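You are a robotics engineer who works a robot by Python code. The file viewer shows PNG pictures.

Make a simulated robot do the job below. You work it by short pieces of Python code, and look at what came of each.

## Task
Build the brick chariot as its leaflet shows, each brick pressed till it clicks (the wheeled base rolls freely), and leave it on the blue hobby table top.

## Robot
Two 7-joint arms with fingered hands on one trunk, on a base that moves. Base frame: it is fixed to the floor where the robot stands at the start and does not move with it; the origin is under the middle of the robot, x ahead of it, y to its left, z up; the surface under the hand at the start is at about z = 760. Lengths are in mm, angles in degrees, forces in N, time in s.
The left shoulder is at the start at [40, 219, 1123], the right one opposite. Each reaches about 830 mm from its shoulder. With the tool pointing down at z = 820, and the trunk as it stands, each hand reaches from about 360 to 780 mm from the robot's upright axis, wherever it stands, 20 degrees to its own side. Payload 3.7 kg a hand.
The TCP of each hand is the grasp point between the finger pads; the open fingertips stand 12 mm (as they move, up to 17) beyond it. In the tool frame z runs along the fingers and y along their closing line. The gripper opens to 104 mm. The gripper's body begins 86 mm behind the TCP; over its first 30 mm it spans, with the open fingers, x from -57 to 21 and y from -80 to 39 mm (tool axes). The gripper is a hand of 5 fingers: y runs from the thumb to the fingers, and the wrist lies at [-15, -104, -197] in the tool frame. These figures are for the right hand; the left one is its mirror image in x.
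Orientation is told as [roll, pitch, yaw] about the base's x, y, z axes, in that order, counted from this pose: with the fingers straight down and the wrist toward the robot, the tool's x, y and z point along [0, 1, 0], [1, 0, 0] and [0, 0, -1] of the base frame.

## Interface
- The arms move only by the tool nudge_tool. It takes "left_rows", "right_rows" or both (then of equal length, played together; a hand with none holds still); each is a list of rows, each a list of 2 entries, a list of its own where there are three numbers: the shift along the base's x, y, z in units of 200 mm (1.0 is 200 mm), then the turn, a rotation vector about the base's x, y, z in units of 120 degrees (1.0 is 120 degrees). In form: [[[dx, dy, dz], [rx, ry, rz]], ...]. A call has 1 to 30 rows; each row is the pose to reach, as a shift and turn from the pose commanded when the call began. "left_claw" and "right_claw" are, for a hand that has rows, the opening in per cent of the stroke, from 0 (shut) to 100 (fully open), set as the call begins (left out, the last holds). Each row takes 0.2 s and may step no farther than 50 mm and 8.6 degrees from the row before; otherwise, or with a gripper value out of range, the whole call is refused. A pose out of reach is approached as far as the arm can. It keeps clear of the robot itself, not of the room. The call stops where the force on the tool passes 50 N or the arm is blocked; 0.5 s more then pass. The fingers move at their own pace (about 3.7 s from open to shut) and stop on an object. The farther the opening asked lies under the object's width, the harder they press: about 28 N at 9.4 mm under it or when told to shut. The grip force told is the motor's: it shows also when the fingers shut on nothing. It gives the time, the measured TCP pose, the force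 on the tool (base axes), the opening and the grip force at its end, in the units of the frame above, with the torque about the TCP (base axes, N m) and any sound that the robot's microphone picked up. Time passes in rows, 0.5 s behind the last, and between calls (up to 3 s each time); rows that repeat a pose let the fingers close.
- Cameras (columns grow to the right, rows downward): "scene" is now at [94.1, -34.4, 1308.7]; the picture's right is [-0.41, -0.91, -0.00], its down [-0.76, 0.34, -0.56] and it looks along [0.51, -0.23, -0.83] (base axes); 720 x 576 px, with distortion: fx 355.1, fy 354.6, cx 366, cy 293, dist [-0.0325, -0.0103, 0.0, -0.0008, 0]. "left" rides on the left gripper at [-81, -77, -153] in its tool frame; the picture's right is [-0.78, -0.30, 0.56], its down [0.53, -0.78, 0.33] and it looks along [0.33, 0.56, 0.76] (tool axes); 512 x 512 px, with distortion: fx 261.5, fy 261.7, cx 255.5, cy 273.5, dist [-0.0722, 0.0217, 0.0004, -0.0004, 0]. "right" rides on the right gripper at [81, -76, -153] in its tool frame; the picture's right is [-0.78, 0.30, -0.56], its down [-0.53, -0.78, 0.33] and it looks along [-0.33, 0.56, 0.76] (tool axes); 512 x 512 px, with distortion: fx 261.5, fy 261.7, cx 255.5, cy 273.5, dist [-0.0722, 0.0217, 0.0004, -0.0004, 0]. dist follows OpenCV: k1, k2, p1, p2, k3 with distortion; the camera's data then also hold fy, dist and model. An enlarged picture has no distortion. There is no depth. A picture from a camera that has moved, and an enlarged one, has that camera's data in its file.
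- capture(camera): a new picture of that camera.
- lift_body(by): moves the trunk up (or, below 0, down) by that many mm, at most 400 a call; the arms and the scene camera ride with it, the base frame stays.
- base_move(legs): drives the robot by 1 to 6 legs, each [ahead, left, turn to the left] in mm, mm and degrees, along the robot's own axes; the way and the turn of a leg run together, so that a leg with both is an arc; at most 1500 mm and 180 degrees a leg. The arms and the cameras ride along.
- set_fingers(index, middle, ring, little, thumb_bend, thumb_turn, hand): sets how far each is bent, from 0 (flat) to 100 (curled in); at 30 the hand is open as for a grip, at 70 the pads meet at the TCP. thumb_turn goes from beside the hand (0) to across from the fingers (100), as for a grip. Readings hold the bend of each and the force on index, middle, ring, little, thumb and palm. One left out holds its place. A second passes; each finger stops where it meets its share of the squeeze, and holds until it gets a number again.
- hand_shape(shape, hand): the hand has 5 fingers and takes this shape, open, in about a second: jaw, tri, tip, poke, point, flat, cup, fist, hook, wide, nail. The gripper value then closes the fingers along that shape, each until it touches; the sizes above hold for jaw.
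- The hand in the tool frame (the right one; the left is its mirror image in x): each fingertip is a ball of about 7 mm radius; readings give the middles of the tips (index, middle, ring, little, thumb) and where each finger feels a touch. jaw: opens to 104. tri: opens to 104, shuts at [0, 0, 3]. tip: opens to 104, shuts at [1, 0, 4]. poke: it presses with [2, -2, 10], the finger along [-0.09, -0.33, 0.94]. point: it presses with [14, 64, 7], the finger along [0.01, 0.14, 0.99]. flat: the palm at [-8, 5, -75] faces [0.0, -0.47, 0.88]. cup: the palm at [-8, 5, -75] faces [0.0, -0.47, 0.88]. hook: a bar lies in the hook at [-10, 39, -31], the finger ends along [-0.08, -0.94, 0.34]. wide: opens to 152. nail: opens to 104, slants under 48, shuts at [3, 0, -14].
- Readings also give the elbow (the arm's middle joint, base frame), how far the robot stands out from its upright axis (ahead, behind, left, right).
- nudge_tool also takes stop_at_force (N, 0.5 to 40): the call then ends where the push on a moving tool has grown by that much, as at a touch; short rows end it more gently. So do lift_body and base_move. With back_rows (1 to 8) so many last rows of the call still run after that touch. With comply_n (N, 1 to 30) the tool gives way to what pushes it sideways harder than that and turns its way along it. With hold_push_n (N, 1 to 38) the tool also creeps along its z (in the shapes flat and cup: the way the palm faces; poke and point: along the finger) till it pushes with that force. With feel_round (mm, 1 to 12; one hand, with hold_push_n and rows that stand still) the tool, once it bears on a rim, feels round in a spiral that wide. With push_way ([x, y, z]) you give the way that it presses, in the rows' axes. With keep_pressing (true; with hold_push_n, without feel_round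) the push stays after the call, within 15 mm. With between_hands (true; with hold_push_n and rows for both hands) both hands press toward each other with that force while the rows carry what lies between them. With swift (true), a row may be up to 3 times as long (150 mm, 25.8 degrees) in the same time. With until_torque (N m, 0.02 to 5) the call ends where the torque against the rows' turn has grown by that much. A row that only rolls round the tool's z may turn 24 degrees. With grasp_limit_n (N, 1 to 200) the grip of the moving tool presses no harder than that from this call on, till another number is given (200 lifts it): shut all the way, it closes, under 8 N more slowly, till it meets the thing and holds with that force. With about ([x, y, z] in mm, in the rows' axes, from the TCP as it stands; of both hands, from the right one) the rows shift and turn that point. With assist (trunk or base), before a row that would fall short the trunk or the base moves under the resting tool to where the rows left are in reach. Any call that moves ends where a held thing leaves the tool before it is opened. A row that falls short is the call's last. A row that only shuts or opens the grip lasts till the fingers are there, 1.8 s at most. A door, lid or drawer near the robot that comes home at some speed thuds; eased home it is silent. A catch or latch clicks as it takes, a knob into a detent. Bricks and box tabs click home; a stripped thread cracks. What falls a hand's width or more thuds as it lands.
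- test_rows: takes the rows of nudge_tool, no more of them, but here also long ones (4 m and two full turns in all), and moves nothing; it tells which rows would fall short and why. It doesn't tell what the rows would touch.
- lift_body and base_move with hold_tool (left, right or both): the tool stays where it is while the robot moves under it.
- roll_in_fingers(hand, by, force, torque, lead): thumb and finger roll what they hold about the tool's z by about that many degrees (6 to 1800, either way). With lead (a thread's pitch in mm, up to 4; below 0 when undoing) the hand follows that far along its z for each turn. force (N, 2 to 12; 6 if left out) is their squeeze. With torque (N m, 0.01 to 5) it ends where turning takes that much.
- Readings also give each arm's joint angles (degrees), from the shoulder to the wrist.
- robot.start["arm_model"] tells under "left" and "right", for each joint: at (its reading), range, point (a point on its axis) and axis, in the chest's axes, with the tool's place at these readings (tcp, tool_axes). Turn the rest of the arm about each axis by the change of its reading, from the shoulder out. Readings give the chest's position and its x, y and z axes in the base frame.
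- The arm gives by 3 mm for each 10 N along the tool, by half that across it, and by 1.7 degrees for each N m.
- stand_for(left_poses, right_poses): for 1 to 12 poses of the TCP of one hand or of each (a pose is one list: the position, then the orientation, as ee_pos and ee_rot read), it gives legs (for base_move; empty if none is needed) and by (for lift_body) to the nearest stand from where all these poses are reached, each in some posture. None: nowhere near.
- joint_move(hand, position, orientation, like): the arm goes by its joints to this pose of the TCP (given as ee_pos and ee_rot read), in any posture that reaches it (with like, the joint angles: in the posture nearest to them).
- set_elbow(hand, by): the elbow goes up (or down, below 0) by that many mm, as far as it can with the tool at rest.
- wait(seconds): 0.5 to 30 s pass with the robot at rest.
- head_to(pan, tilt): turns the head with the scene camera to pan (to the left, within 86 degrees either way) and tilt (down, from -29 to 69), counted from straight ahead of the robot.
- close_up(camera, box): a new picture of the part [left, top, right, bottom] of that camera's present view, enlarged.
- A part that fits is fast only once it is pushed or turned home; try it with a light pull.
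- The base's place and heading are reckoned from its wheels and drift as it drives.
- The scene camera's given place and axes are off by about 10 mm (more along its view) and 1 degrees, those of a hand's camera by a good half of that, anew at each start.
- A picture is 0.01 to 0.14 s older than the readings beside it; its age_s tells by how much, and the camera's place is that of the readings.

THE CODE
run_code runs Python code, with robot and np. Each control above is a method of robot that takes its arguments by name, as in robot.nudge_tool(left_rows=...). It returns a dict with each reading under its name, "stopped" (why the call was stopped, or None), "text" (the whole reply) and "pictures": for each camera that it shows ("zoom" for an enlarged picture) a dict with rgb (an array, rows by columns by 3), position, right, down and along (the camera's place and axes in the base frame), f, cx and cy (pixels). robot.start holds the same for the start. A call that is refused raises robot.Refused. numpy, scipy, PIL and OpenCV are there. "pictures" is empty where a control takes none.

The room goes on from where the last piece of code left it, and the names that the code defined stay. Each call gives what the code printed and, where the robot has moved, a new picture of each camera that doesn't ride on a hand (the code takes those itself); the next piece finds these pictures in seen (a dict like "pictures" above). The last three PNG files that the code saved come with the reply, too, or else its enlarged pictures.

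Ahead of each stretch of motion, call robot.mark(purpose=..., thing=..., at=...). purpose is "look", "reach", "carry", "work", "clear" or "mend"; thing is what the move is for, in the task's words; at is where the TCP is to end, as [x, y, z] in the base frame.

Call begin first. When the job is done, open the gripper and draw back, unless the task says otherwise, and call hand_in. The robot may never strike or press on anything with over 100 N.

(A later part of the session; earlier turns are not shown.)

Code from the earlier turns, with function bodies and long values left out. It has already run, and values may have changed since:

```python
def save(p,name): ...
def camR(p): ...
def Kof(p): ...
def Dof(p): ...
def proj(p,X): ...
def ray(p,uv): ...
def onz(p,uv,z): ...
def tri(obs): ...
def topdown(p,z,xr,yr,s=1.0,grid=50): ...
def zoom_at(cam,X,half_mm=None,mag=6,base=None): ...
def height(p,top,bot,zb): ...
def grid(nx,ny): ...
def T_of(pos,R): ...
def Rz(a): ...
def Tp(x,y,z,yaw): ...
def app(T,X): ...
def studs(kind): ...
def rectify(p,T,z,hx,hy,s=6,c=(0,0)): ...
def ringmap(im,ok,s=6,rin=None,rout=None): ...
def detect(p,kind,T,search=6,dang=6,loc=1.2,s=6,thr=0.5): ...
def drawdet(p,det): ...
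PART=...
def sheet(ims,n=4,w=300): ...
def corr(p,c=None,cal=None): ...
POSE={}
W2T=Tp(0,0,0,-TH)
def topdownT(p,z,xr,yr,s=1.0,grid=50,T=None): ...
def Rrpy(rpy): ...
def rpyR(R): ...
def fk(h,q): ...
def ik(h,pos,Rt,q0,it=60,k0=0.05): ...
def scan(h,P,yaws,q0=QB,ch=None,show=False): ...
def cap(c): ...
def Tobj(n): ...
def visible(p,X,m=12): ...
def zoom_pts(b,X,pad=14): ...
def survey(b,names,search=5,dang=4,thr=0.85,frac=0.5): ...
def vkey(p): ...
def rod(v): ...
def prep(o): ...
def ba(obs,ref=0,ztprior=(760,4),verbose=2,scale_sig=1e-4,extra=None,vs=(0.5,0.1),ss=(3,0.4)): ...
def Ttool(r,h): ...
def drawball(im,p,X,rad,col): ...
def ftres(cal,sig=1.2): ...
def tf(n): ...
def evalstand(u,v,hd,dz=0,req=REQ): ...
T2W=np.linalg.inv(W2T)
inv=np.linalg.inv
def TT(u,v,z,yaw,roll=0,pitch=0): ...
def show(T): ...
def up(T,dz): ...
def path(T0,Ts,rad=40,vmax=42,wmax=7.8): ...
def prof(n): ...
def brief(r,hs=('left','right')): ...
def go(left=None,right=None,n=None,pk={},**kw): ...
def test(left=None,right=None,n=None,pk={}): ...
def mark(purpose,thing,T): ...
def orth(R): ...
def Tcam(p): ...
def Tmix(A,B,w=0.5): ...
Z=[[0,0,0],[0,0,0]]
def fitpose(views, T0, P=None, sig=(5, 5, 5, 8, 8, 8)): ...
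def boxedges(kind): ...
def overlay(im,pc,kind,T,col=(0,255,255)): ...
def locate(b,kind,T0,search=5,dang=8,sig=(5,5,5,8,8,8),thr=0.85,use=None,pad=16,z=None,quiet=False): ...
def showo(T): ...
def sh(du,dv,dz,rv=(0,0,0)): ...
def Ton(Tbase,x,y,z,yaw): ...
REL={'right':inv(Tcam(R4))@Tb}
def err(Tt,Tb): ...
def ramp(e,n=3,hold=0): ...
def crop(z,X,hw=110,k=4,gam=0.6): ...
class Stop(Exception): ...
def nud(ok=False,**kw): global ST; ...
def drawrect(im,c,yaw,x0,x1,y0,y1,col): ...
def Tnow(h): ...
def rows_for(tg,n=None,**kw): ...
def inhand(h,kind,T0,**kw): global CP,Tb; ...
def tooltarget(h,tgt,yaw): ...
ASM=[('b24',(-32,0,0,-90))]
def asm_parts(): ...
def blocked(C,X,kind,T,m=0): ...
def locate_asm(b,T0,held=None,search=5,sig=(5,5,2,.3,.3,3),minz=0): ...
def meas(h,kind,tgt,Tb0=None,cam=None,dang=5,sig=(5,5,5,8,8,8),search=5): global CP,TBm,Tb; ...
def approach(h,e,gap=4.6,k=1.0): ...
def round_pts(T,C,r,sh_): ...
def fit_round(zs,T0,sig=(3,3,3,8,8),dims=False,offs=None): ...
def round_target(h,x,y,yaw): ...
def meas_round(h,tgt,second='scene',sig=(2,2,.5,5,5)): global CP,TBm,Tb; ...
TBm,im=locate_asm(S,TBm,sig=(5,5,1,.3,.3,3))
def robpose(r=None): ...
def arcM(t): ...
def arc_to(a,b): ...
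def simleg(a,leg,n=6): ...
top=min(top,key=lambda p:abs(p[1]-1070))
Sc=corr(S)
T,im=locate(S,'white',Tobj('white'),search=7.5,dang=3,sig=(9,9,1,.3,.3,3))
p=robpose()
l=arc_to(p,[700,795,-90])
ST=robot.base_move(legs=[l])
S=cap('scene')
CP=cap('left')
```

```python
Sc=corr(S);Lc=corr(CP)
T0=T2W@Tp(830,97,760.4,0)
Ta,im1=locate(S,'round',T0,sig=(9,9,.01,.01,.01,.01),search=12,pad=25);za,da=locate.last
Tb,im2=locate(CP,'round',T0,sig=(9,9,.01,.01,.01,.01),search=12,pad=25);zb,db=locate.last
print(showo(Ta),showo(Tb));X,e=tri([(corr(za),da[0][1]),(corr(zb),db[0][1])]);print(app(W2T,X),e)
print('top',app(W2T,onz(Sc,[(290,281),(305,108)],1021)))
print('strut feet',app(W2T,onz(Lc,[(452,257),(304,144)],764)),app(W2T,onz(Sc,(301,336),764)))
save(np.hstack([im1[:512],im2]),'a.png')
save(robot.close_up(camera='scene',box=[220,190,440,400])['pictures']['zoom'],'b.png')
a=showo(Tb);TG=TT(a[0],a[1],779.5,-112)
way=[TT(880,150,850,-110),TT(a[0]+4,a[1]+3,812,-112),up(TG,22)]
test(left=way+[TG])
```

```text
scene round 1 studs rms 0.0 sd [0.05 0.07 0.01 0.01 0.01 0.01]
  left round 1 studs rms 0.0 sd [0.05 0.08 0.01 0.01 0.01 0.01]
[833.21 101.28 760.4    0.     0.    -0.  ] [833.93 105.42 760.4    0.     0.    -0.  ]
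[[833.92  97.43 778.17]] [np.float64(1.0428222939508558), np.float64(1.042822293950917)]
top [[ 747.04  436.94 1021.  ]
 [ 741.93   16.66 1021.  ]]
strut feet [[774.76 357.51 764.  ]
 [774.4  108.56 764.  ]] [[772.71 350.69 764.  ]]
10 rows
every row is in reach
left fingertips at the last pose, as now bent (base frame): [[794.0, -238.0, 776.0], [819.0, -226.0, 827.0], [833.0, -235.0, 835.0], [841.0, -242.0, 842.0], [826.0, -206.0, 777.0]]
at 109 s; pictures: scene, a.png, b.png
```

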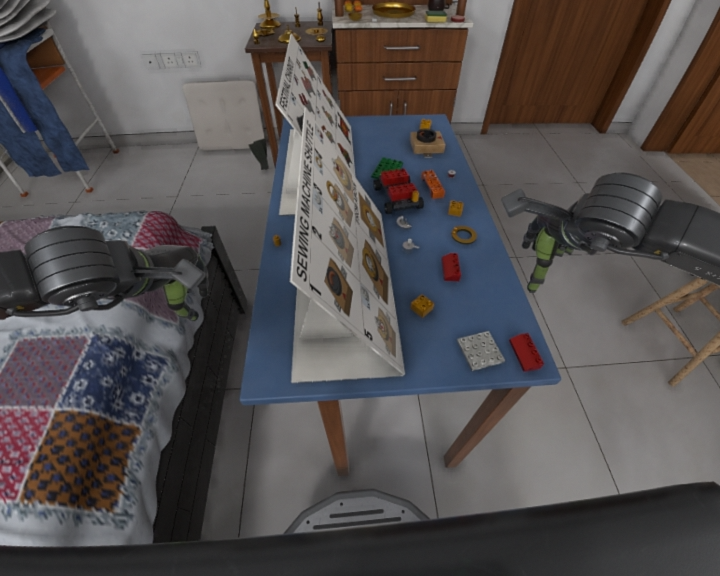

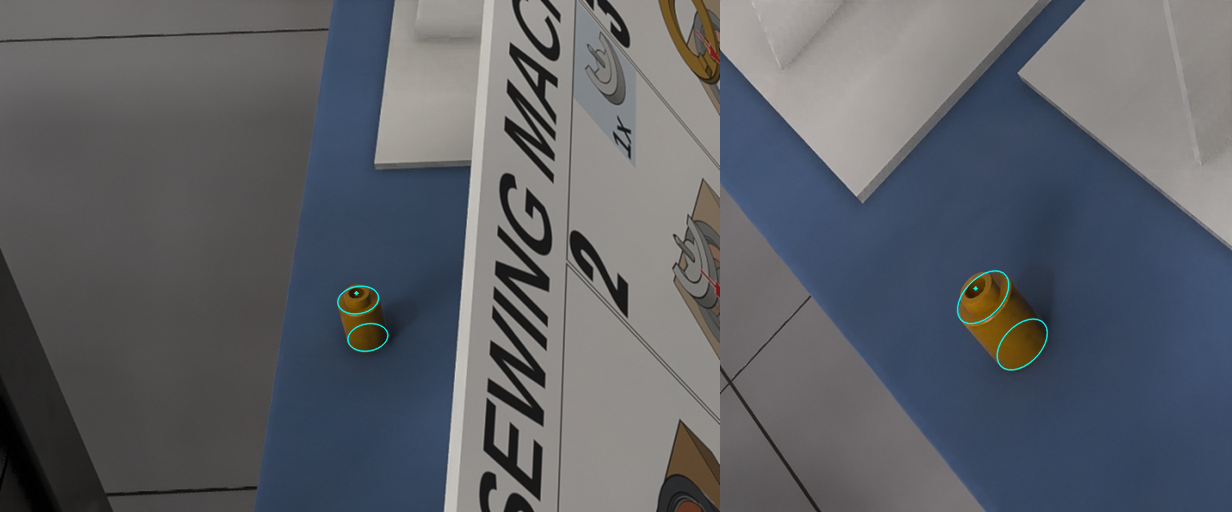

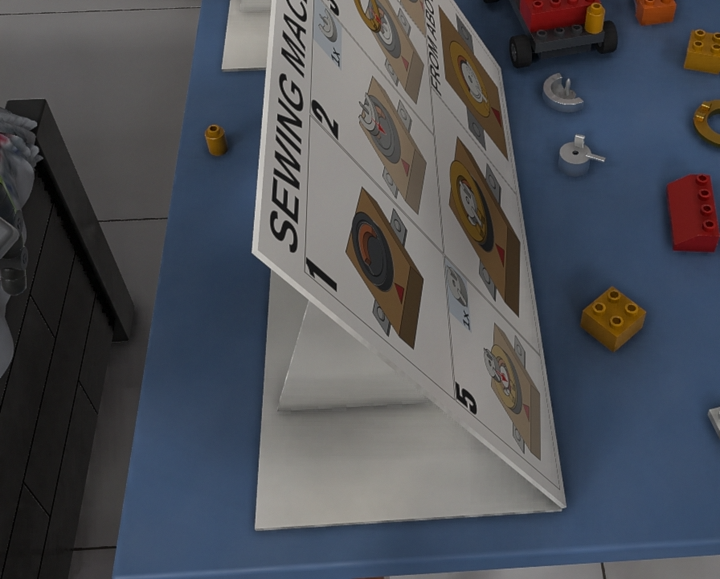

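```python
TG=TT(833.6,102.5,779.5,-112);way=[TT(880,150,850,-110),TT(838,105,815,-112),up(TG,22)]
mark('reach','second round yellow brick',TG)
go(left=way,pk=dict(vmax=32),left_claw=32)
def locate_round_table(h,T0,z0):
    global CP,Tb
    CP=cap(h);T0=T0.copy();T0[2,3]=z0
    Tb,im=locate(CP,'round',T0,sig=(5,5,.01,.01,.01,.01),pad=22,search=7)
    T,im=fit_round([locate.last[0]],Tb,sig=(5,5,5,.01,.01))
    print(showo(Tb),'tool',show(Tcam(CP)),show(Ttool(ST,h)),'rel',app(inv(Tcam(CP)),Tb[:3,3]),'by size',app(inv(Tcam(CP)),T[:3,3]));save(im,'a.png')
    return app(inv(Tcam(CP)),Tb[:3,3])[0]
q=locate_round_table('left',Tb,759.3)
```

```text
left pose [ 832.05  101.73  802.      0.1     0.1  -111.74] F [0.5, 0.9, -0.1] M [0.01, -0.01, 0.03] w 32.6 g 0.0 ff [0.0, 0.1, 0.1, 0.0, 0.0, 0.0]
   tips [[0.1, 22.7, 4.5], [9.3, -4.3, -47.6], [25.6, -6.8, -55.4], [36.9, -8.8, -62.3], [0.1, -23.7, 3.1]] q [81.7, 21.8, -98.5, 52.4, -97.6, 39.7, -166.5]
  >> left joints allow a turn about the tool's z of: [0.0, -80.0]
t 111.4 stopped None
  left round 1 studs rms 0.0 sd [0.05 0.06 0.01 0.01 0.01 0.01]
round x [-0.04  0.12  0.12  0.   -0.    7.55  3.8   0.    0.  ] n [96] med 0.08840912139830222
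[833.86 102.41 759.3    0.     0.    -0.  ] tool [ 833.51  101.98  800.41    0.19    0.13 -111.88] [ 832.05  101.73  802.      0.1     0.1  -111.74] rel [[ 0.03 -0.44 41.11]] by size [[-0.05 -0.54 40.99]]
at 111 s; pictures: scene, a.png
```

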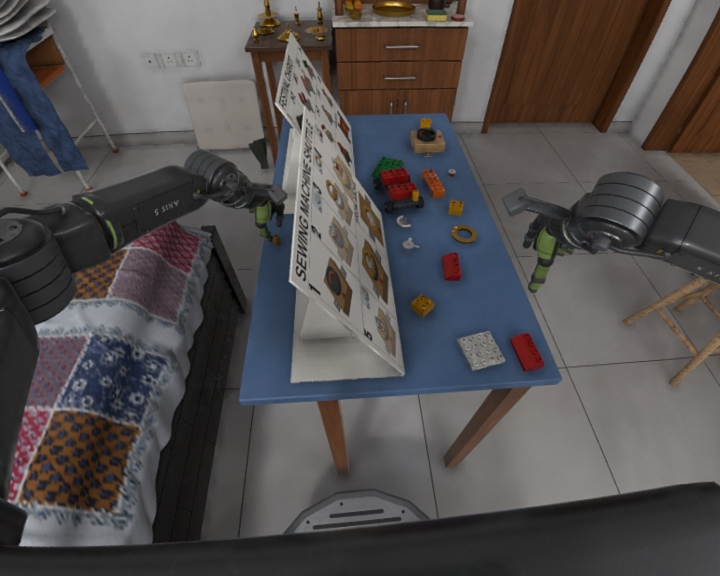

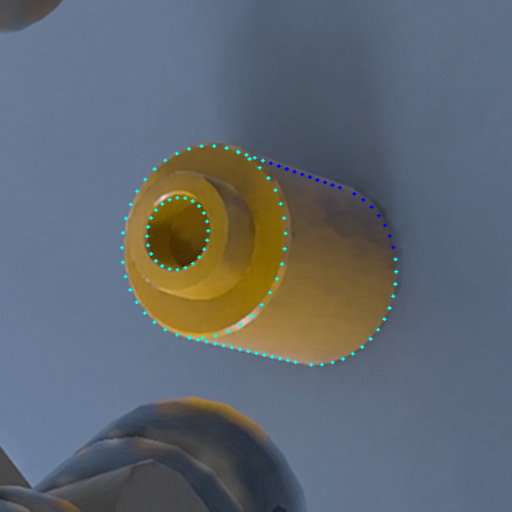

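```python
def toolshift(h,d): return W2T[:3,:3]@Tcam(CP)[:3,:3]@np.array(d)
d=toolshift('left',q-[-0.3,-1.4,19.5])
nud(left_rows=ramp([*d,0,0,2],4))
q=locate_round_table('left',Tb,759.3)
```

```text
left pose [ 832.67  101.01  780.9     0.2    -0.1  -110.04] F [0.3, 0.7, -0.1] M [0.0, -0.05, -0.01] w 32.6 g 0.0 ff [0.0, 0.0, 0.0, 0.0, 0.1, 0.1]
   tips [[0.1, 22.7, 4.5], [9.3, -4.3, -47.6], [25.6, -6.8, -55.4], [36.9, -8.8, -62.3], [0.1, -23.7, 3.1]] q [79.8, 20.6, -99.4, 50.4, -99.5, 37.5, -164.0]
  >> left joints allow a turn about the tool's z of: [0.0, -70.0]
t 112.6 stopped None
  left round 1 studs rms 0.0 sd [0.05 0.06 0.01 0.01 0.01 0.01]
round x [ 0.28 -0.52 -0.92  0.   -0.    7.55  3.8   0.    0.  ] n [95] med 0.07379712565648494
[832.63 102.69 759.3    0.     0.    -0.  ] tool [ 833.12  100.59  778.95    0.35   -0.11 -110.07] [ 832.67  101.01  780.9     0.2    -0.1  -110.04] rel [[-1.31 -1.84 19.64]] by size [[-0.87 -1.44 20.56]]
at 113 s; pictures: scene, a.png
```

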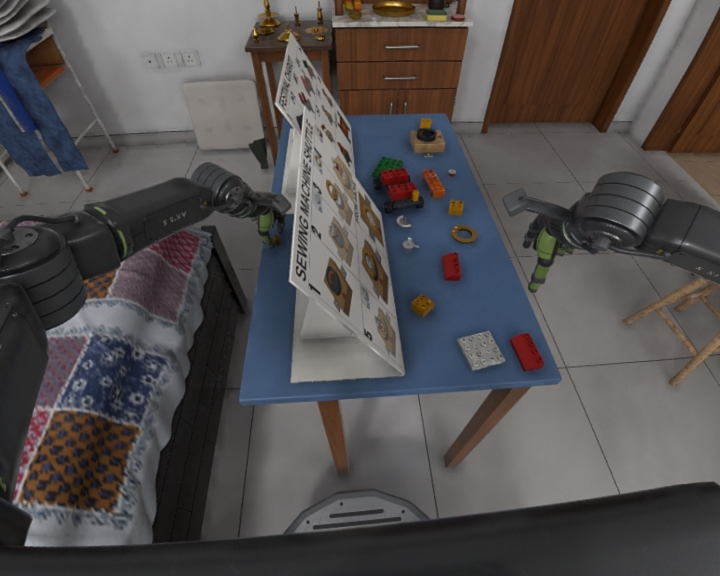

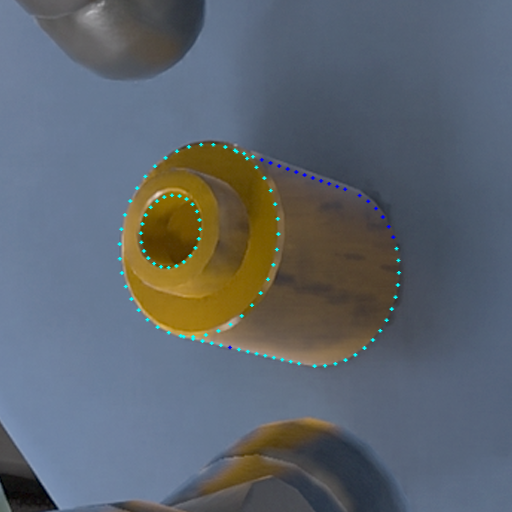

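```python
d=toolshift('left',[-0.7,-0.2,0.8])
nud(left_rows=[sh(*d)]*5,left_claw=0,grasp_limit_n=16)
CP=cap('left');Tc=Tcam(CP);T0=Tb.copy();T0[:3,3]=app(Tc,[-0.3,-2.3,19.5])[0]
T0,im=locate(CP,'round',T0,sig=(5,5,.01,.01,.01,.01),pad=22)
Tb,im=fit_round([locate.last[0]],T0,sig=(3,3,.5,4,4));REL['left']=inv(Tc)@Tb;print(showo(Tb),REL['left'][:3,3]);save(im,'a.png')
```

```text
left pose [ 831.62  100.68  780.1     0.2     0.   -109.94] F [0.7, 0.6, -0.1] M [-0.01, -0.01, 0.01] w 11.6 g 16.1 ff [14.3, 0.0, 0.0, 0.0, 14.3, 0.0]
   tips [[-0.7, 9.6, 4.1], [8.8, -3.9, -50.4], [25.2, -7.8, -57.9], [36.1, -8.4, -65.1], [-0.1, -15.1, 3.3]] q [79.7, 20.6, -99.5, 50.6, -99.8, 37.4, -163.6]
  >> left_mean force: [0.14, 0.0, 0.04]
  >> left_touch: [[-0.3, 6.2, 3.6], -, -, -, [-0.2, -9.3, 2.8]]
  >> right_mean force: [0.23, 0.15, -0.08]
  >> left joints allow a turn about the tool's z of: [0.0, -70.0]
t 114.0 stopped None
  left round 1 studs rms 0.0 sd [0.05 0.06 0.01 0.01 0.01 0.01]
round x [-0.11 -0.18 -0.3   1.41  0.77  7.55  3.8   0.    0.  ] n [71] med 0.09265305064386747
[833.46 104.07 760.23   1.41   0.77   0.01] [-0.06 -3.07 19.79]
at 114 s; pictures: scene, a.png
```

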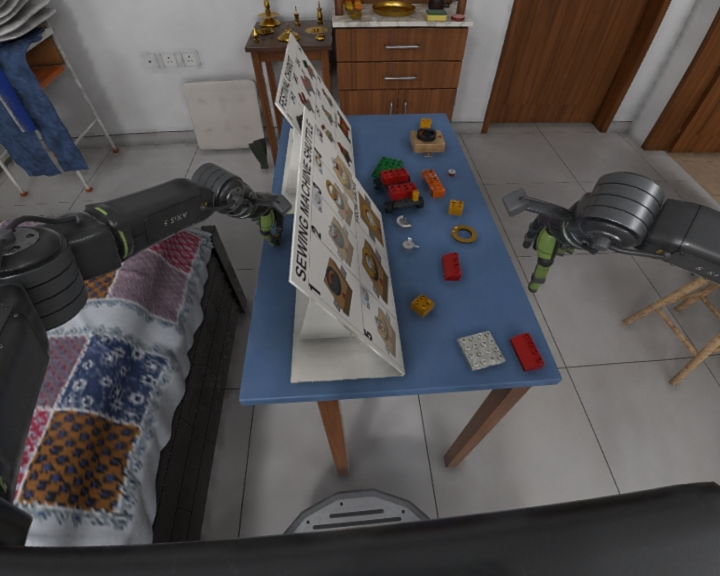

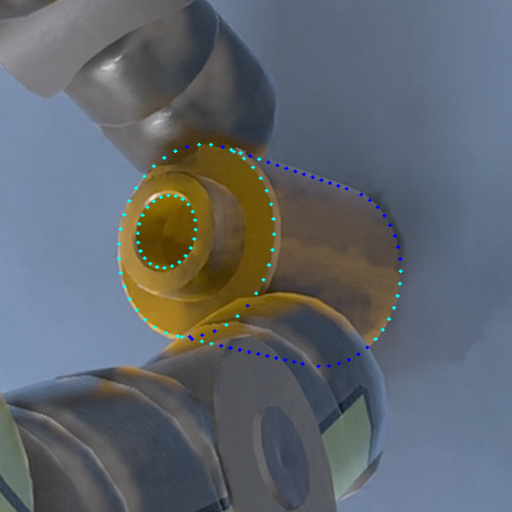

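```python
tgt,Tt=round_target('left',56,-24,showo(TBm)[5]-90-4.5);print(tgt,show(Tt))
mark('carry','second round yellow brick',Tt)
go(left=[TT(845,112,825,-109),TT(920,346,874,-98)],pk=dict(vmax=36,rad=30))
CP=cap('left');Tc=Tcam(CP);Tb,im=fit_round([zoom_pts(CP,app(Tc@REL['left'],[0,0,10]),pad=20)],Tc@REL['left'],sig=(3,3,.5,4,4));REL['left']=inv(Tc)@Tb;print(REL['left'][:3,3]);save(im,'a.png')
p=robpose();l1=arc_to(p,[133,812,-20]);p=simleg(p,l1);l2=arc_to(p,[0,600,0]);p=simleg(p,l2,3);print(l1,l2)
```

```text
(56, -24, 0, np.float64(15.5)) [560.98  12.04 812.56   1.45  -1.13   6.12]
left pose [918.99 347.28 873.5   -0.2   -0.1  -98.24] F [0.0, 0.6, -0.8] M [-0.01, 0.0, -0.02] w 10.2 g 16.1 ff [14.1, 0.0, 0.0, 0.0, 14.2, 0.0]
   tips [[-0.7, 9.6, 4.1], [7.7, -1.2, -57.5], [24.7, -4.6, -65.8], [36.3, -6.2, -69.0], [-0.1, -15.1, 3.3]] q [92.5, 66.3, -103.2, 127.8, -129.4, 60.8, -115.3]
  >> left_touch: [[-0.1, 6.3, 4.2], -, -, -, [-0.4, -10.8, 3.3]]
  >> left joints allow a turn about the tool's z of: [30.0, -310.0]
t 116.6 stopped None
round x [ 0.12 -0.72 -0.05  0.13  0.18  7.55  3.8  -0.   -0.  ] n [90] med 0.09267077772222398
[ 0.22 -2.46 19.86]
[607. 838. -78.] L [924. 455.] Lcam [817. 524.] R [387. 239.] Rcam [501. 375.] leg dist 486.0
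[514. 872. -66.] L [901. 561.] Lcam [782. 607.] R [419. 241.] Rcam [503. 397.] leg dist 476.0
[416. 886. -55.] L [858. 659.] Lcam [732. 681.] R [450. 249.] Rcam [501. 420.] leg dist 466.0
[317. 881. -43.] L [796. 747.] Lcam [668. 743.] R [478. 263.] Rcam [494. 441.] leg dist 457.0
[222. 856. -32.] L [717. 821.] Lcam [593. 792.] R [504. 283.] Rcam [483. 460.] leg dist 449.0
[133. 812. -20.] L [625. 878.] Lcam [510. 824.] R [524. 308.] Rcam [469. 477.] leg dist 444.0
[ 81. 747. -13.] L [562. 869.] Lcam [453. 802.] R [528. 291.] Rcam [453. 453.] leg dist 420.0
[ 36. 676.  -7.] L [500. 853.] Lcam [400. 774.] R [533. 275.] Rcam [440. 427.] leg dist 402.0
[ -0. 600.   0.] L [440. 830.] Lcam [350. 740.] R [540. 260.] Rcam [430. 400.] leg dist 391.0
[-365.4, -468.8, 69.55] [-94.7, -233.1, 20.0]
at 117 s; pictures: scene, a.png
```

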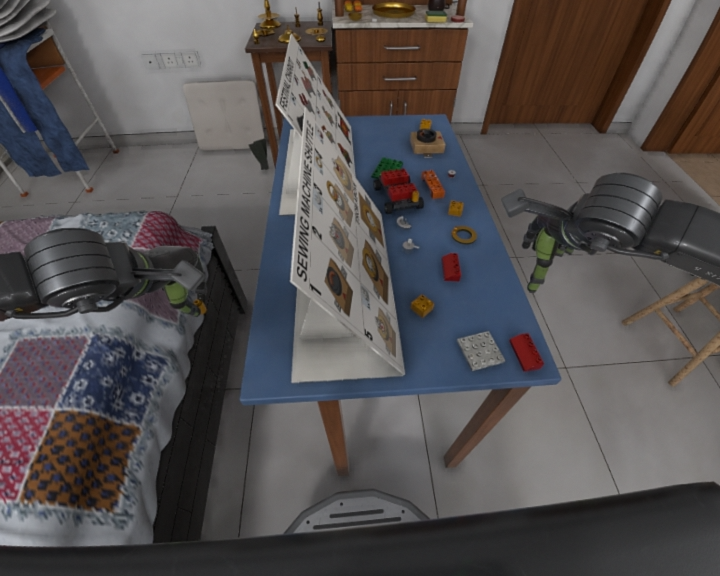

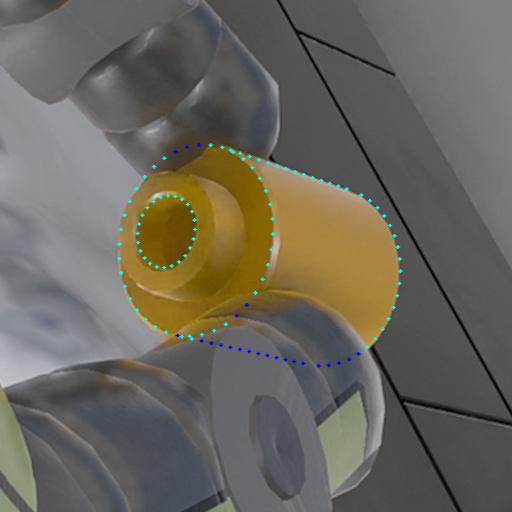

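```python
ST=robot.base_move(legs=[l1,l2,[0,-590,0]]);brief(ST,['left']);print(robpose())
S=cap('scene');ims=[]
for n in('arch','green','sl1','yB'):
    T,im=locate(S,PART[n],Tobj(n),search=12,dang=4,sig=(15,15,1,.3,.3,3));print(n,showo(T),tf(n));ims.append(im)
save(sheet(ims,2,500),'a.png')
```

```text
left pose [446.66 213.52 872.8   -0.1    0.2   -8.44] F [-0.9, -0.1, -0.2] M [0.05, -0.01, 0.02] w 10.2 g 16.2 ff [14.2, 0.0, 0.1, 0.0, 14.3, 0.0]
   tips [[-0.7, 9.6, 4.1], [7.7, -1.2, -57.5], [24.7, -4.6, -65.8], [36.3, -6.2, -69.0], [-1.7, -15.0, 3.1]] q [92.5, 66.4, -103.2, 127.7, -129.2, 60.7, -115.6]
  >> left_touch: [[-1.2, 5.8, 5.0], -, -, -, [-0.4, -9.6, 2.1]]
  >> cut short: leg 1
t 124.5 stopped None
[ 10.19 -13.85   0.29]
  scene arch 12 studs rms 0.017 sd [0.08 0.23 0.37 0.17 0.14 0.08]
arch [444.32 -92.05 760.39   0.08  -0.25  97.71] [447.1  -88.12  97.63]
  scene green 24 studs rms 0.016 sd [0.02 0.18 0.21 0.06 0.05 0.03]
green [ 553.86 -176.98  759.77    0.05   -0.14   65.51] [ 556.22 -172.92   65.45]
  scene slope 4 studs rms 0.008 sd [0.41 0.52 0.85 0.3  0.21 0.14]
sl1 [461.77 200.43 760.3   -0.07   0.01  83.03] [464.7  204.41  83.11]
  scene b22 4 studs rms 0.005 sd [0.2  0.42 0.82 0.24 0.25 0.15]
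yB [406.73  10.57 760.38   0.01  -0.03  70.63] [409.68  14.54  70.63]
at 124 s; pictures: scene, a.png
```

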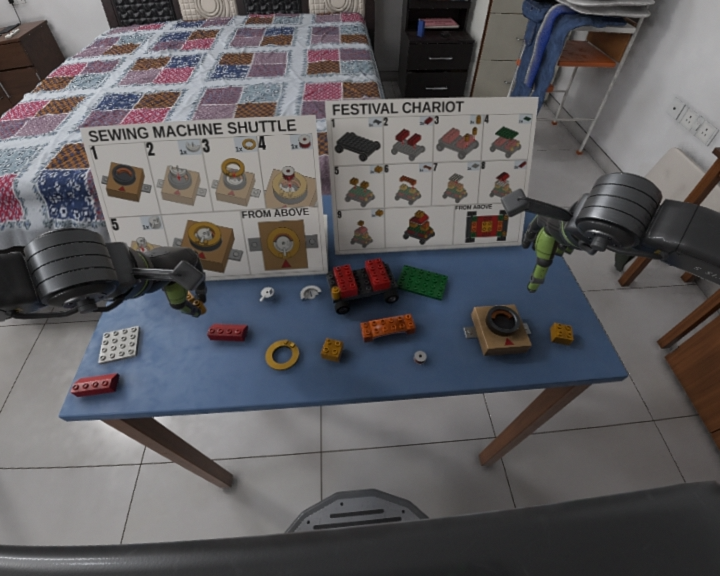

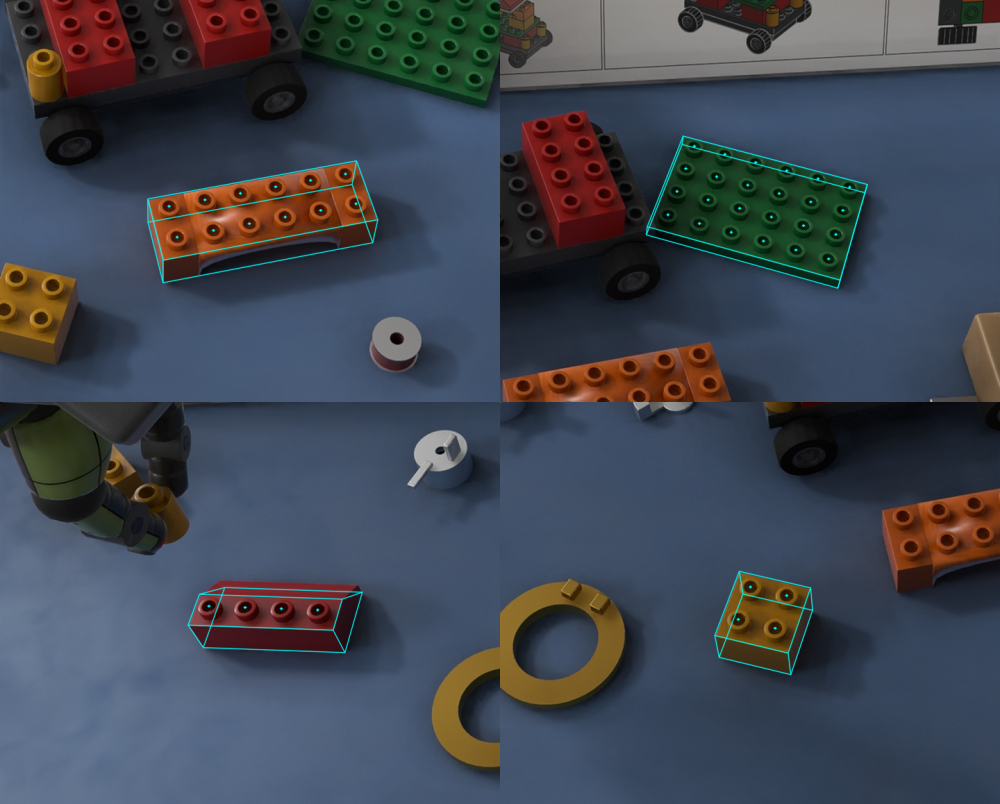

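```python
def drift(du,dv):
    global TBm
    d=T2W[:3,:3]@[du,dv,0]
    for n in POSE: POSE[n]=POSE[n]+[d[0],d[1],0]
    TBm=TBm.copy();TBm[:3,3]+=d
drift(-2.8,-4.05)
TBm,im=locate_asm(S,TBm,sig=(5,5,1,.3,.3,3));print(showo(TBm))
tgt,Tt=round_target('left',56,-24,showo(TBm)[5]-90-4.5);print(tgt,show(Tt))
mark('carry','second round yellow brick',Tt)
go(left=[up(Tt,45),up(Tt,13)],pk=dict(vmax=34,rad=30))
e=meas_round('left',tgt,sig=(3,3,1,5,5))
```

```text
scene asm 31 of 31 rms 0.042 sd [0.03 0.12 0.14 0.04 0.03 0.03]
[542.35 -51.26 760.88  -0.03   0.   100.68]
(56, -24, 0, np.float64(15.5)) [557.67   7.55 812.54   1.72  -1.17   6.14]
left pose [559.2   11.21 826.3    1.8   -1.2    6.36] F [-0.4, -0.5, -0.4] M [0.0, -0.03, 0.0] w 10.1 g 16.5 ff [14.3, 0.1, 0.0, 0.1, 14.4, 0.0]
   tips [[-0.7, 9.6, 4.1], [7.7, -1.2, -57.5], [24.7, -4.6, -65.8], [36.3, -6.2, -69.0], [0.0, -14.2, 3.0]] q [85.0, 16.1, -101.3, 90.6, -134.6, 76.4, -89.7]
  >> left_touch: [[-1.2, 6.2, 4.1], -, -, -, [-0.6, -9.9, 3.2]]
  >> left joints allow a turn about the tool's z of: [60.0, -90.0]
t 127.0 stopped None
  left asm 25 of 29 rms 0.047 sd [0.01 0.02 0.04 0.05 0.05 0.02]
  scene asm 30 of 31 rms 0.05 sd [0.05 0.16 0.2  0.04 0.04 0.03]
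round x [-1.24  1.89  2.5  -0.82 -1.43  7.55  3.8  -0.   -0.    0.26  0.11] n [81, 34] med 0.12229115902247277
ERR [ -0.21  -1.04 -17.39  -1.94   0.22   0.  ] base [543.   -51.38 758.75  -0.18  -0.06 100.55] in hand [[-0.9  -3.65 17.29]] tool [559.69   9.8  825.16   1.84  -1.37   6.24]
at 127 s; pictures: scene, a.png
```

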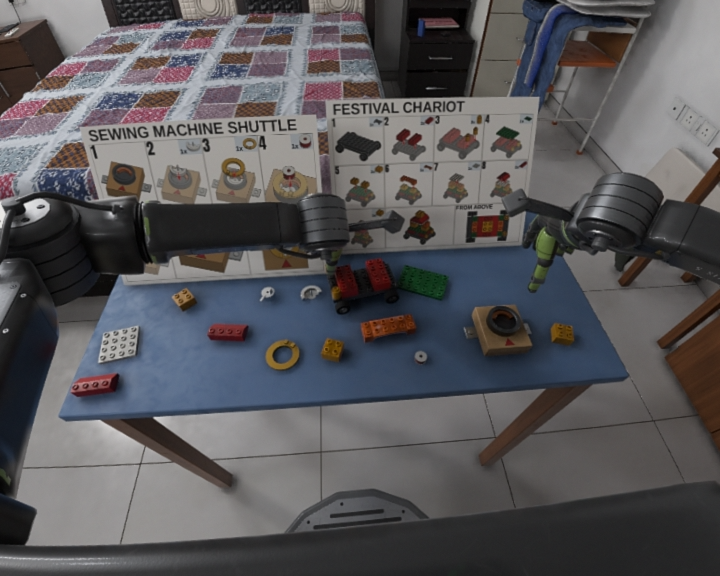

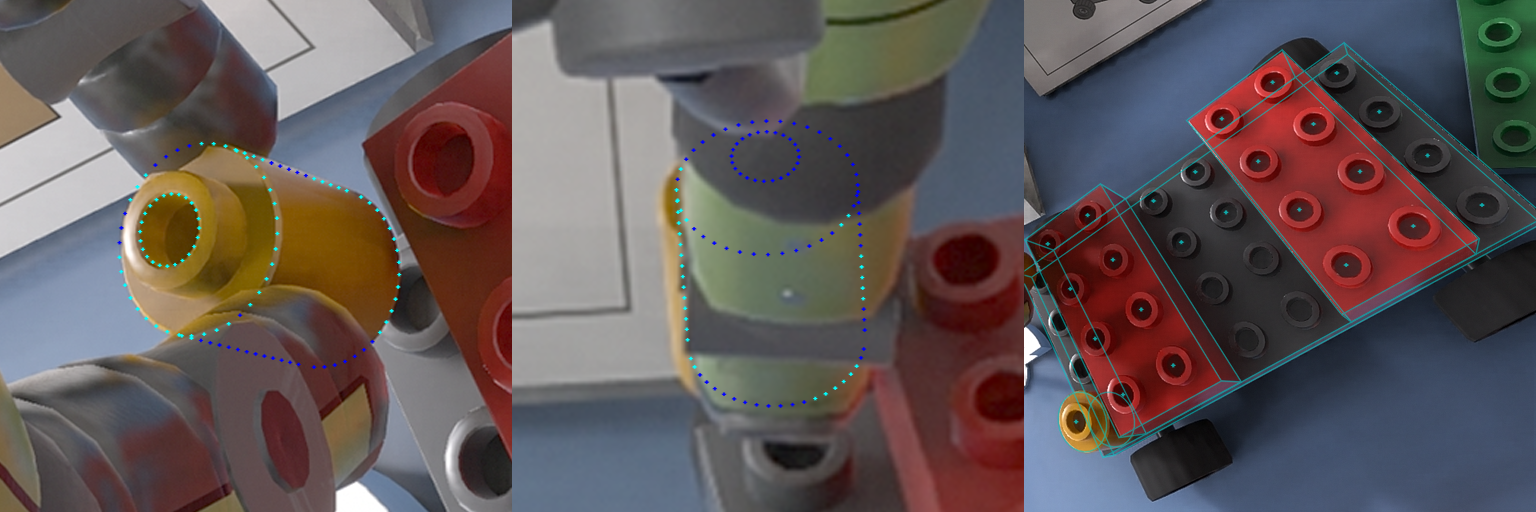

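```python
e=meas_round('left',tgt,second=None,sig=(3,3,.4,4,4))
def scene_check(kind,T):
    b=cap('scene');T2,_=locate_asm(b,TBm,(kind,T),sig=(5,5,2,.3,.3,3));Ts=T2@inv(TBm)@T
    z=zoom_pts(b,app(Ts,[0,0,10]),pad=20);raw=crop(z,app(Ts,[0,0,10]),70,4);z['rgb']=overlay(z['rgb'].copy(),corr(z),kind,Ts);save(np.hstack([raw,crop(z,app(Ts,[0,0,10]),70,4)]),'b.png')
scene_check('round',Tb)
```

```text
left asm 26 of 29 rms 0.046 sd [0.01 0.02 0.05 0.05 0.05 0.02]
round x [-0.42  0.47  0.44 -0.12 -0.88  7.55  3.8  -0.   -0.  ] n [78] med 0.08456534246343295
ERR [ -0.96  -2.11 -15.35  -1.18  -0.2    0.  ] base [543.03 -51.41 758.76  -0.22  -0.1  100.53] in hand [[ 0.01 -2.82 19.4 ]] tool [559.69   9.8  825.16   1.84  -1.37   6.24]
  scene asm 30 of 31 rms 0.05 sd [0.05 0.16 0.2  0.04 0.04 0.03]
at 127 s; pictures: a.png, b.png
```

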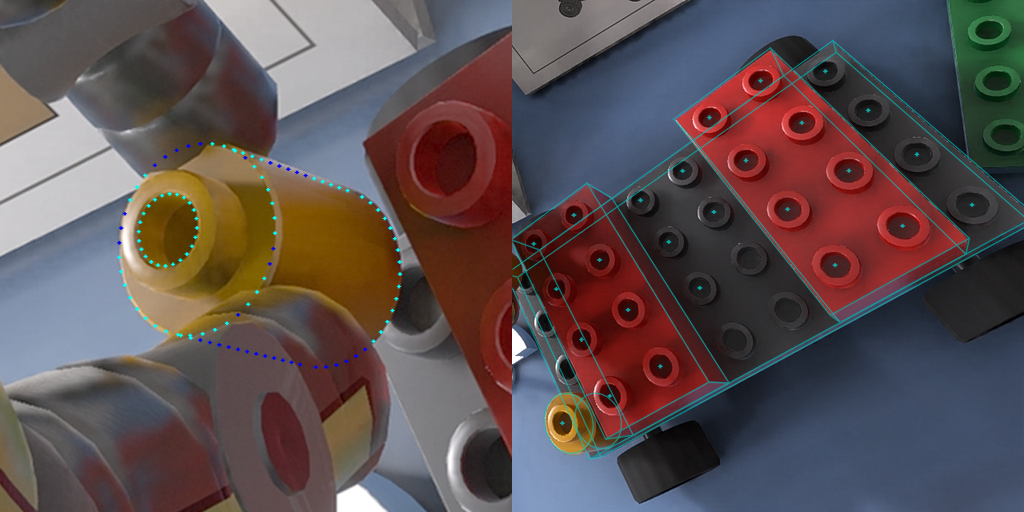

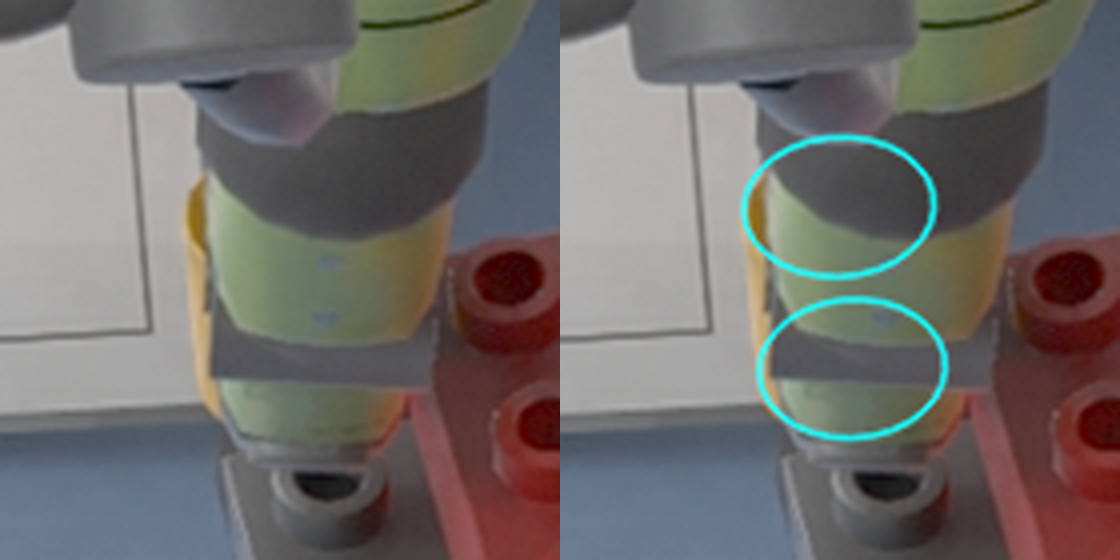

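```python
REL['left']=inv(Tcam(CP))@Tb
nud(left_rows=ramp([-1.0,-1.85,-9.6,-1.2,0,-3],3))
e=meas_round('left',tgt,second=None,sig=(2,2,.2,1,1));scene_check('round',Tb)
```

```text
left pose [557.12   7.86 817.6    0.8   -1.     3.46] F [0.4, -0.7, 0.0] M [-0.01, 0.0, 0.02] w 10.1 g 15.7 ff [14.3, 0.0, 0.0, 0.0, 14.3, 0.0]
   tips [[-0.7, 9.6, 4.1], [7.7, -1.2, -57.5], [24.7, -4.6, -65.8], [36.3, -6.2, -69.0], [0.0, -14.2, 3.0]] q [84.0, 17.2, -101.7, 91.2, -135.5, 72.9, -91.1]
  >> left_touch: [[-0.9, 6.3, 3.7], -, -, -, [0.2, -9.6, 3.0]]
  >> left joints allow a turn about the tool's z of: [50.0, -100.0]
t 128.1 stopped None
  left asm 25 of 29 rms 0.047 sd [0.01 0.02 0.04 0.05 0.05 0.02]
round x [ 0.06 -0.    0.19 -0.36 -0.11  7.55  3.8  -0.   -0.  ] n [70] med 0.10665950980934213
ERR [ 1.03  0.06 -6.15 -0.15 -0.09  0.  ] base [542.62 -50.53 759.28  -0.02   0.   100.67] in hand [[ 0.15 -2.72 19.22]] tool [557.2    8.54 816.46   0.78  -0.99   3.4 ]
  scene asm 30 of 30 rms 0.051 sd [0.05 0.16 0.19 0.04 0.04 0.03]
at 128 s; pictures: scene, a.png, b.png
```

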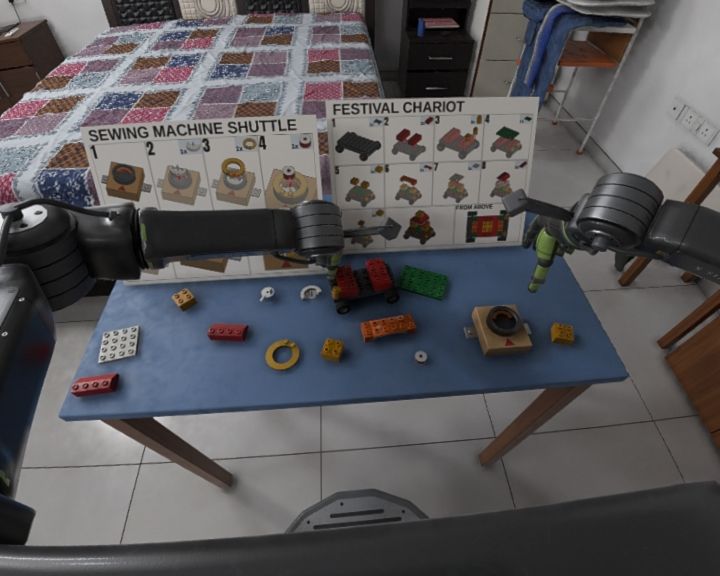

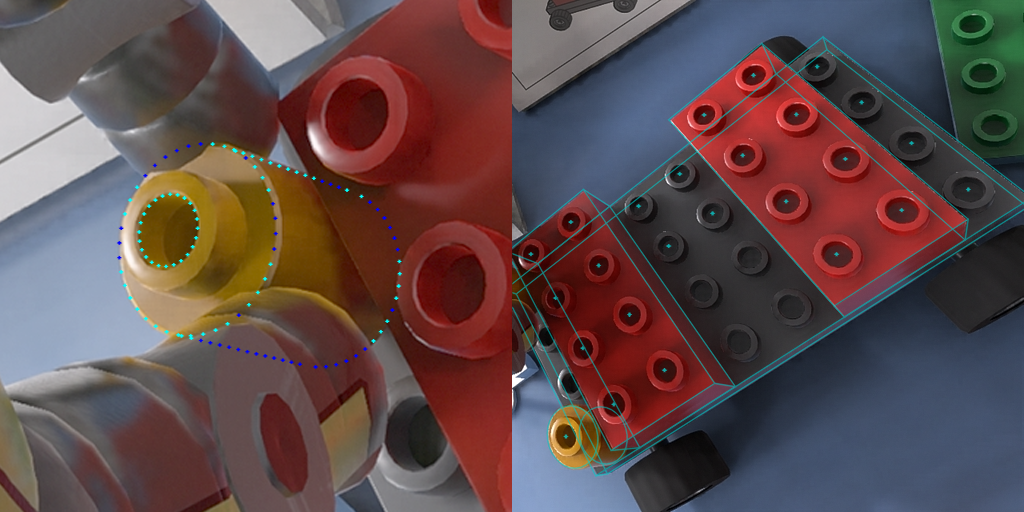

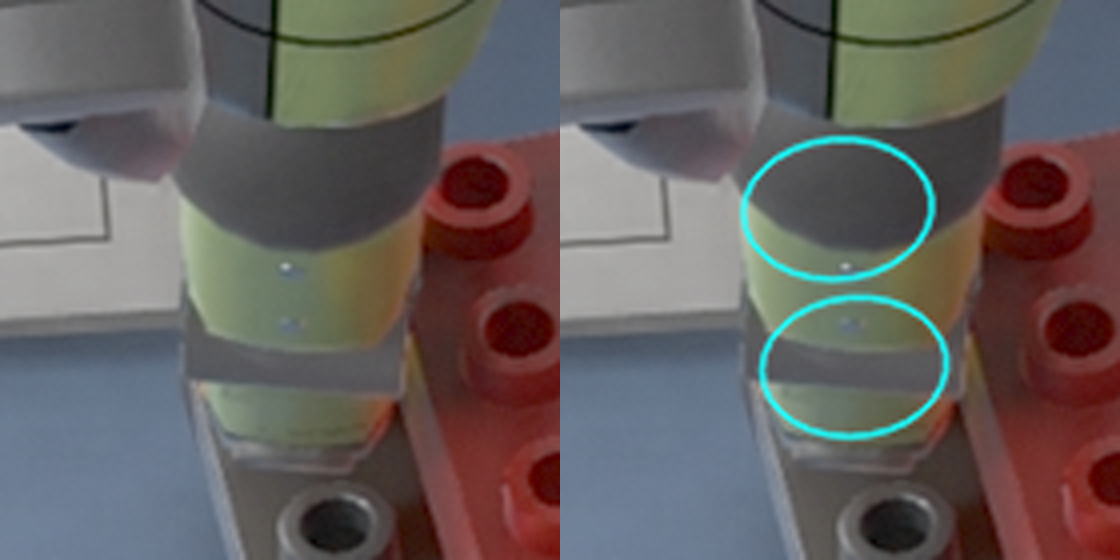

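```python
mark('work','second round yellow brick',Tt)
nud(left_rows=[sh(0.8,0,-0.5)]*7,hold_push_n=7,push_way=[0,0,-1])
e=meas_round('left',tgt,second=None,sig=(2,2,.3,3,3))
```

```text
left pose [556.82   6.76 809.9    0.4   -1.4    3.26] F [-1.5, 0.1, 7.1] M [0.03, 0.03, 0.01] w 10.2 g 16.2 ff [14.6, 0.0, 0.0, 0.0, 16.5, 0.0]
   tips [[-0.7, 9.6, 4.1], [7.7, -1.2, -57.5], [24.7, -4.6, -65.8], [36.3, -6.2, -69.0], [0.0, -14.2, 3.0]] q [83.2, 16.9, -102.1, 90.3, -136.6, 71.9, -90.8]
  >> left_mean force: [-1.39, 0.07, 4.41]
  >> left_touch: [[-0.8, 6.1, 4.2], -, -, -, [-0.1, -10.2, 2.7]]
  >> right_mean force: [-0.11, -0.07, 0.08]
  >> left joints allow a turn about the tool's z of: [50.0, -100.0]
  >> heard: click
t 129.9 stopped None
  left asm 26 of 29 rms 0.052 sd [0.01 0.02 0.04 0.06 0.05 0.02]
round x [ 0.43 -0.24  0.17 -0.99  0.46  7.55  3.8  -0.   -0.  ] n [67] med 0.08873379902329456
ERR [-0.76 -0.31  0.8   0.31  1.01  0.  ] base [541.63 -51.74 758.21  -0.1   -0.1  100.57] in hand [[ 0.46 -2.32 19.25]] tool [557.52   7.48 808.42   0.47  -1.36   3.23]
at 130 s; pictures: scene, a.png
```

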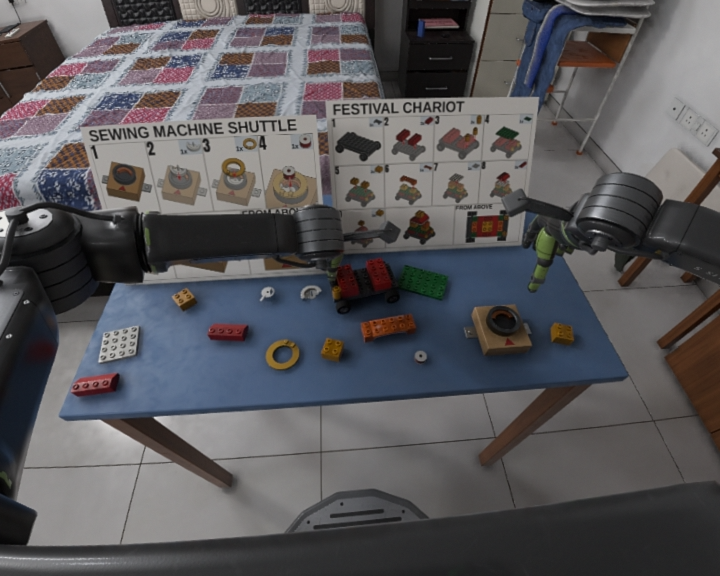

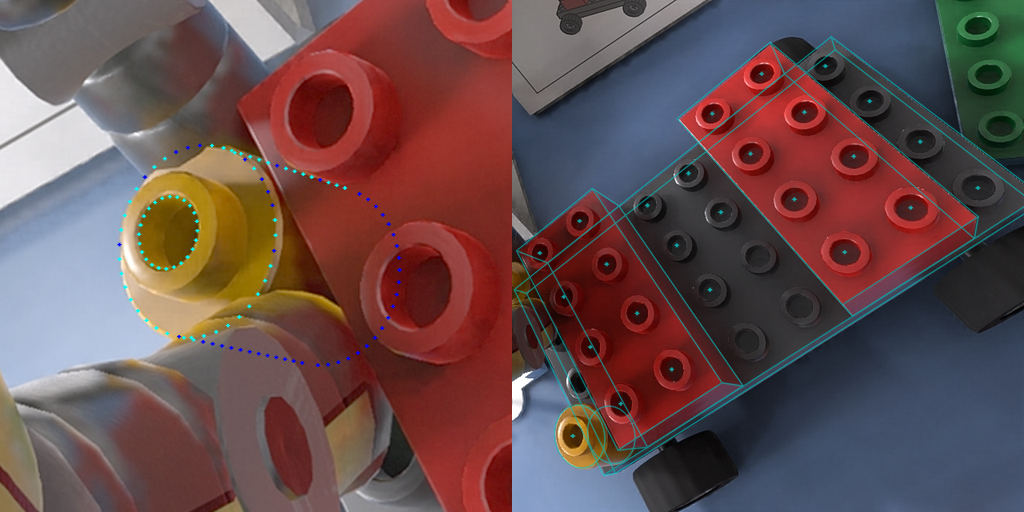

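```python
ASM.append(('round',tgt))
a=tf('yA');HL=TT(a[0]-15,a[1],850,a[2])
mark('clear','second round yellow brick',HL)
nud(left_rows=ramp([-1,0,5.2],3))
assert ST['left_force'][2]<3
nud(left_rows=[sh(-0.5,0.5,0.5)]*2,left_claw=27)
T0=Tnow('left');A=T0.copy();A[:3,3]+=T2W[:3,:3]@[-3,8,60]
a=tf('green');TG=TT(a[0],a[1],771.5,a[2]-90)
mark('reach','green plate',TG)
RL=rows_for({'left':[A,TT(510,120,870,15),HL]},rad=25,vmax=38)['left_rows'];RR=rows_for({'right':[up(TG,60),up(TG,20)]},vmax=32)['right_rows']
RR=[Z]*max(5,len(RL)-len(RR))+RR;RL+=RL[-1:]*(len(RR)-len(RL))
nud(left_rows=RL,right_rows=RR,right_claw=76)
CP=cap('right');Tb,im=locate(CP,'green',Tobj('green'),sig=(5,5,3,.3,.3,3));print(showo(Tb),show(Tcam(CP)),app(inv(Tcam(CP)),Tb[:3,3]));save(im,'a.png')
S=cap('scene');TBm,im=locate_asm(S,TBm,sig=(5,5,1,.3,.3,3));print(showo(TBm));save(im,'b.png')
```

```text
left pose [555.58   7.65 811.1    0.7   -1.1    3.36] F [-0.9, -0.2, -1.0] M [0.03, -0.01, -0.04] w 10.1 g 16.0 ff [14.4, 0.0, 0.0, 0.1, 14.4, 0.0]
   tips [[-0.7, 9.6, 4.1], [7.7, -1.2, -57.5], [24.7, -4.6, -65.8], [36.3, -6.2, -69.0], [0.0, -14.2, 3.0]] q [83.5, 17.2, -102.1, 91.0, -136.3, 72.4, -90.7]
  >> left_touch: [[-1.1, 6.0, 3.3], -, -, -, [-0.3, -9.3, 3.4]]
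  >> left joints allow a turn about the tool's z of: [50.0, -100.0]
t 130.7 stopped None
left pose [555.06   9.17 810.8    0.7   -1.2    3.36] F [0.2, 0.1, 0.2] M [0.0, -0.04, -0.02] w 28.0 g 0.0 ff [0.1, 0.1, 0.0, 0.0, 0.1, 0.1]
   tips [[-0.2, 21.6, 3.5], [8.2, -2.8, -49.1], [25.0, -5.9, -56.1], [36.4, -7.9, -62.3], [0.7, -21.5, 2.8]] q [83.5, 17.3, -102.1, 91.2, -136.4, 72.5, -90.5]
  >> left joints allow a turn about the tool's z of: [50.0, -100.0]
t 132.2 stopped None
left pose [526.74 294.97 852.    -0.4   -0.2   39.36] F [-1.1, 0.4, 0.2] M [0.0, -0.01, 0.01] w 28.0 g 0.1 ff [0.1, 0.1, 0.1, 0.0, 0.0, 0.0]
   tips [[-0.2, 21.6, 3.5], [8.2, -4.5, -48.0], [24.7, -7.4, -55.1], [36.4, -7.9, -62.3], [0.7, -21.5, 2.8]] q [87.7, 55.0, -100.1, 107.5, -132.5, 82.3, -81.3]
right pose [ 553.43 -176.9   791.8    -0.1    -0.1   -24.54] F [1.0, 0.8, -0.5] M [0.0, 0.02, 0.0] w 77.1 g 0.1 ff [0.1, 0.1, 0.0, 0.0, 0.0, 0.1]
   tips [[9.1, 46.3, 4.5], [-9.5, 46.5, 4.5], [-25.0, -6.8, -55.1], [-36.4, -7.5, -62.0], [0.3, -46.2, 3.4]] q [69.0, 35.8, -85.6, 98.4, -145.4, 84.2, -88.7]
  >> left joints allow a turn about the tool's z of: [60.0, -280.0]
  >> right joints allow a turn about the tool's z of: [120.0, -60.0]
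t 136.1 stopped None
  right green 23 studs rms 0.018 sd [0.04 0.04 0.08 0.07 0.06 0.03]
[ 554.57 -176.71  760.28    0.07    0.05   65.46] [ 555.29 -176.57  792.43   -0.11   -0.13  -24.46] [[-0.37 -0.66 32.14]]
  scene asm 31 of 31 rms 0.041 sd [0.03 0.12 0.15 0.04 0.03 0.03]
[541.92 -51.03 760.75  -0.04   0.03 101.2 ]
at 136 s; pictures: scene, a.png, b.png
```

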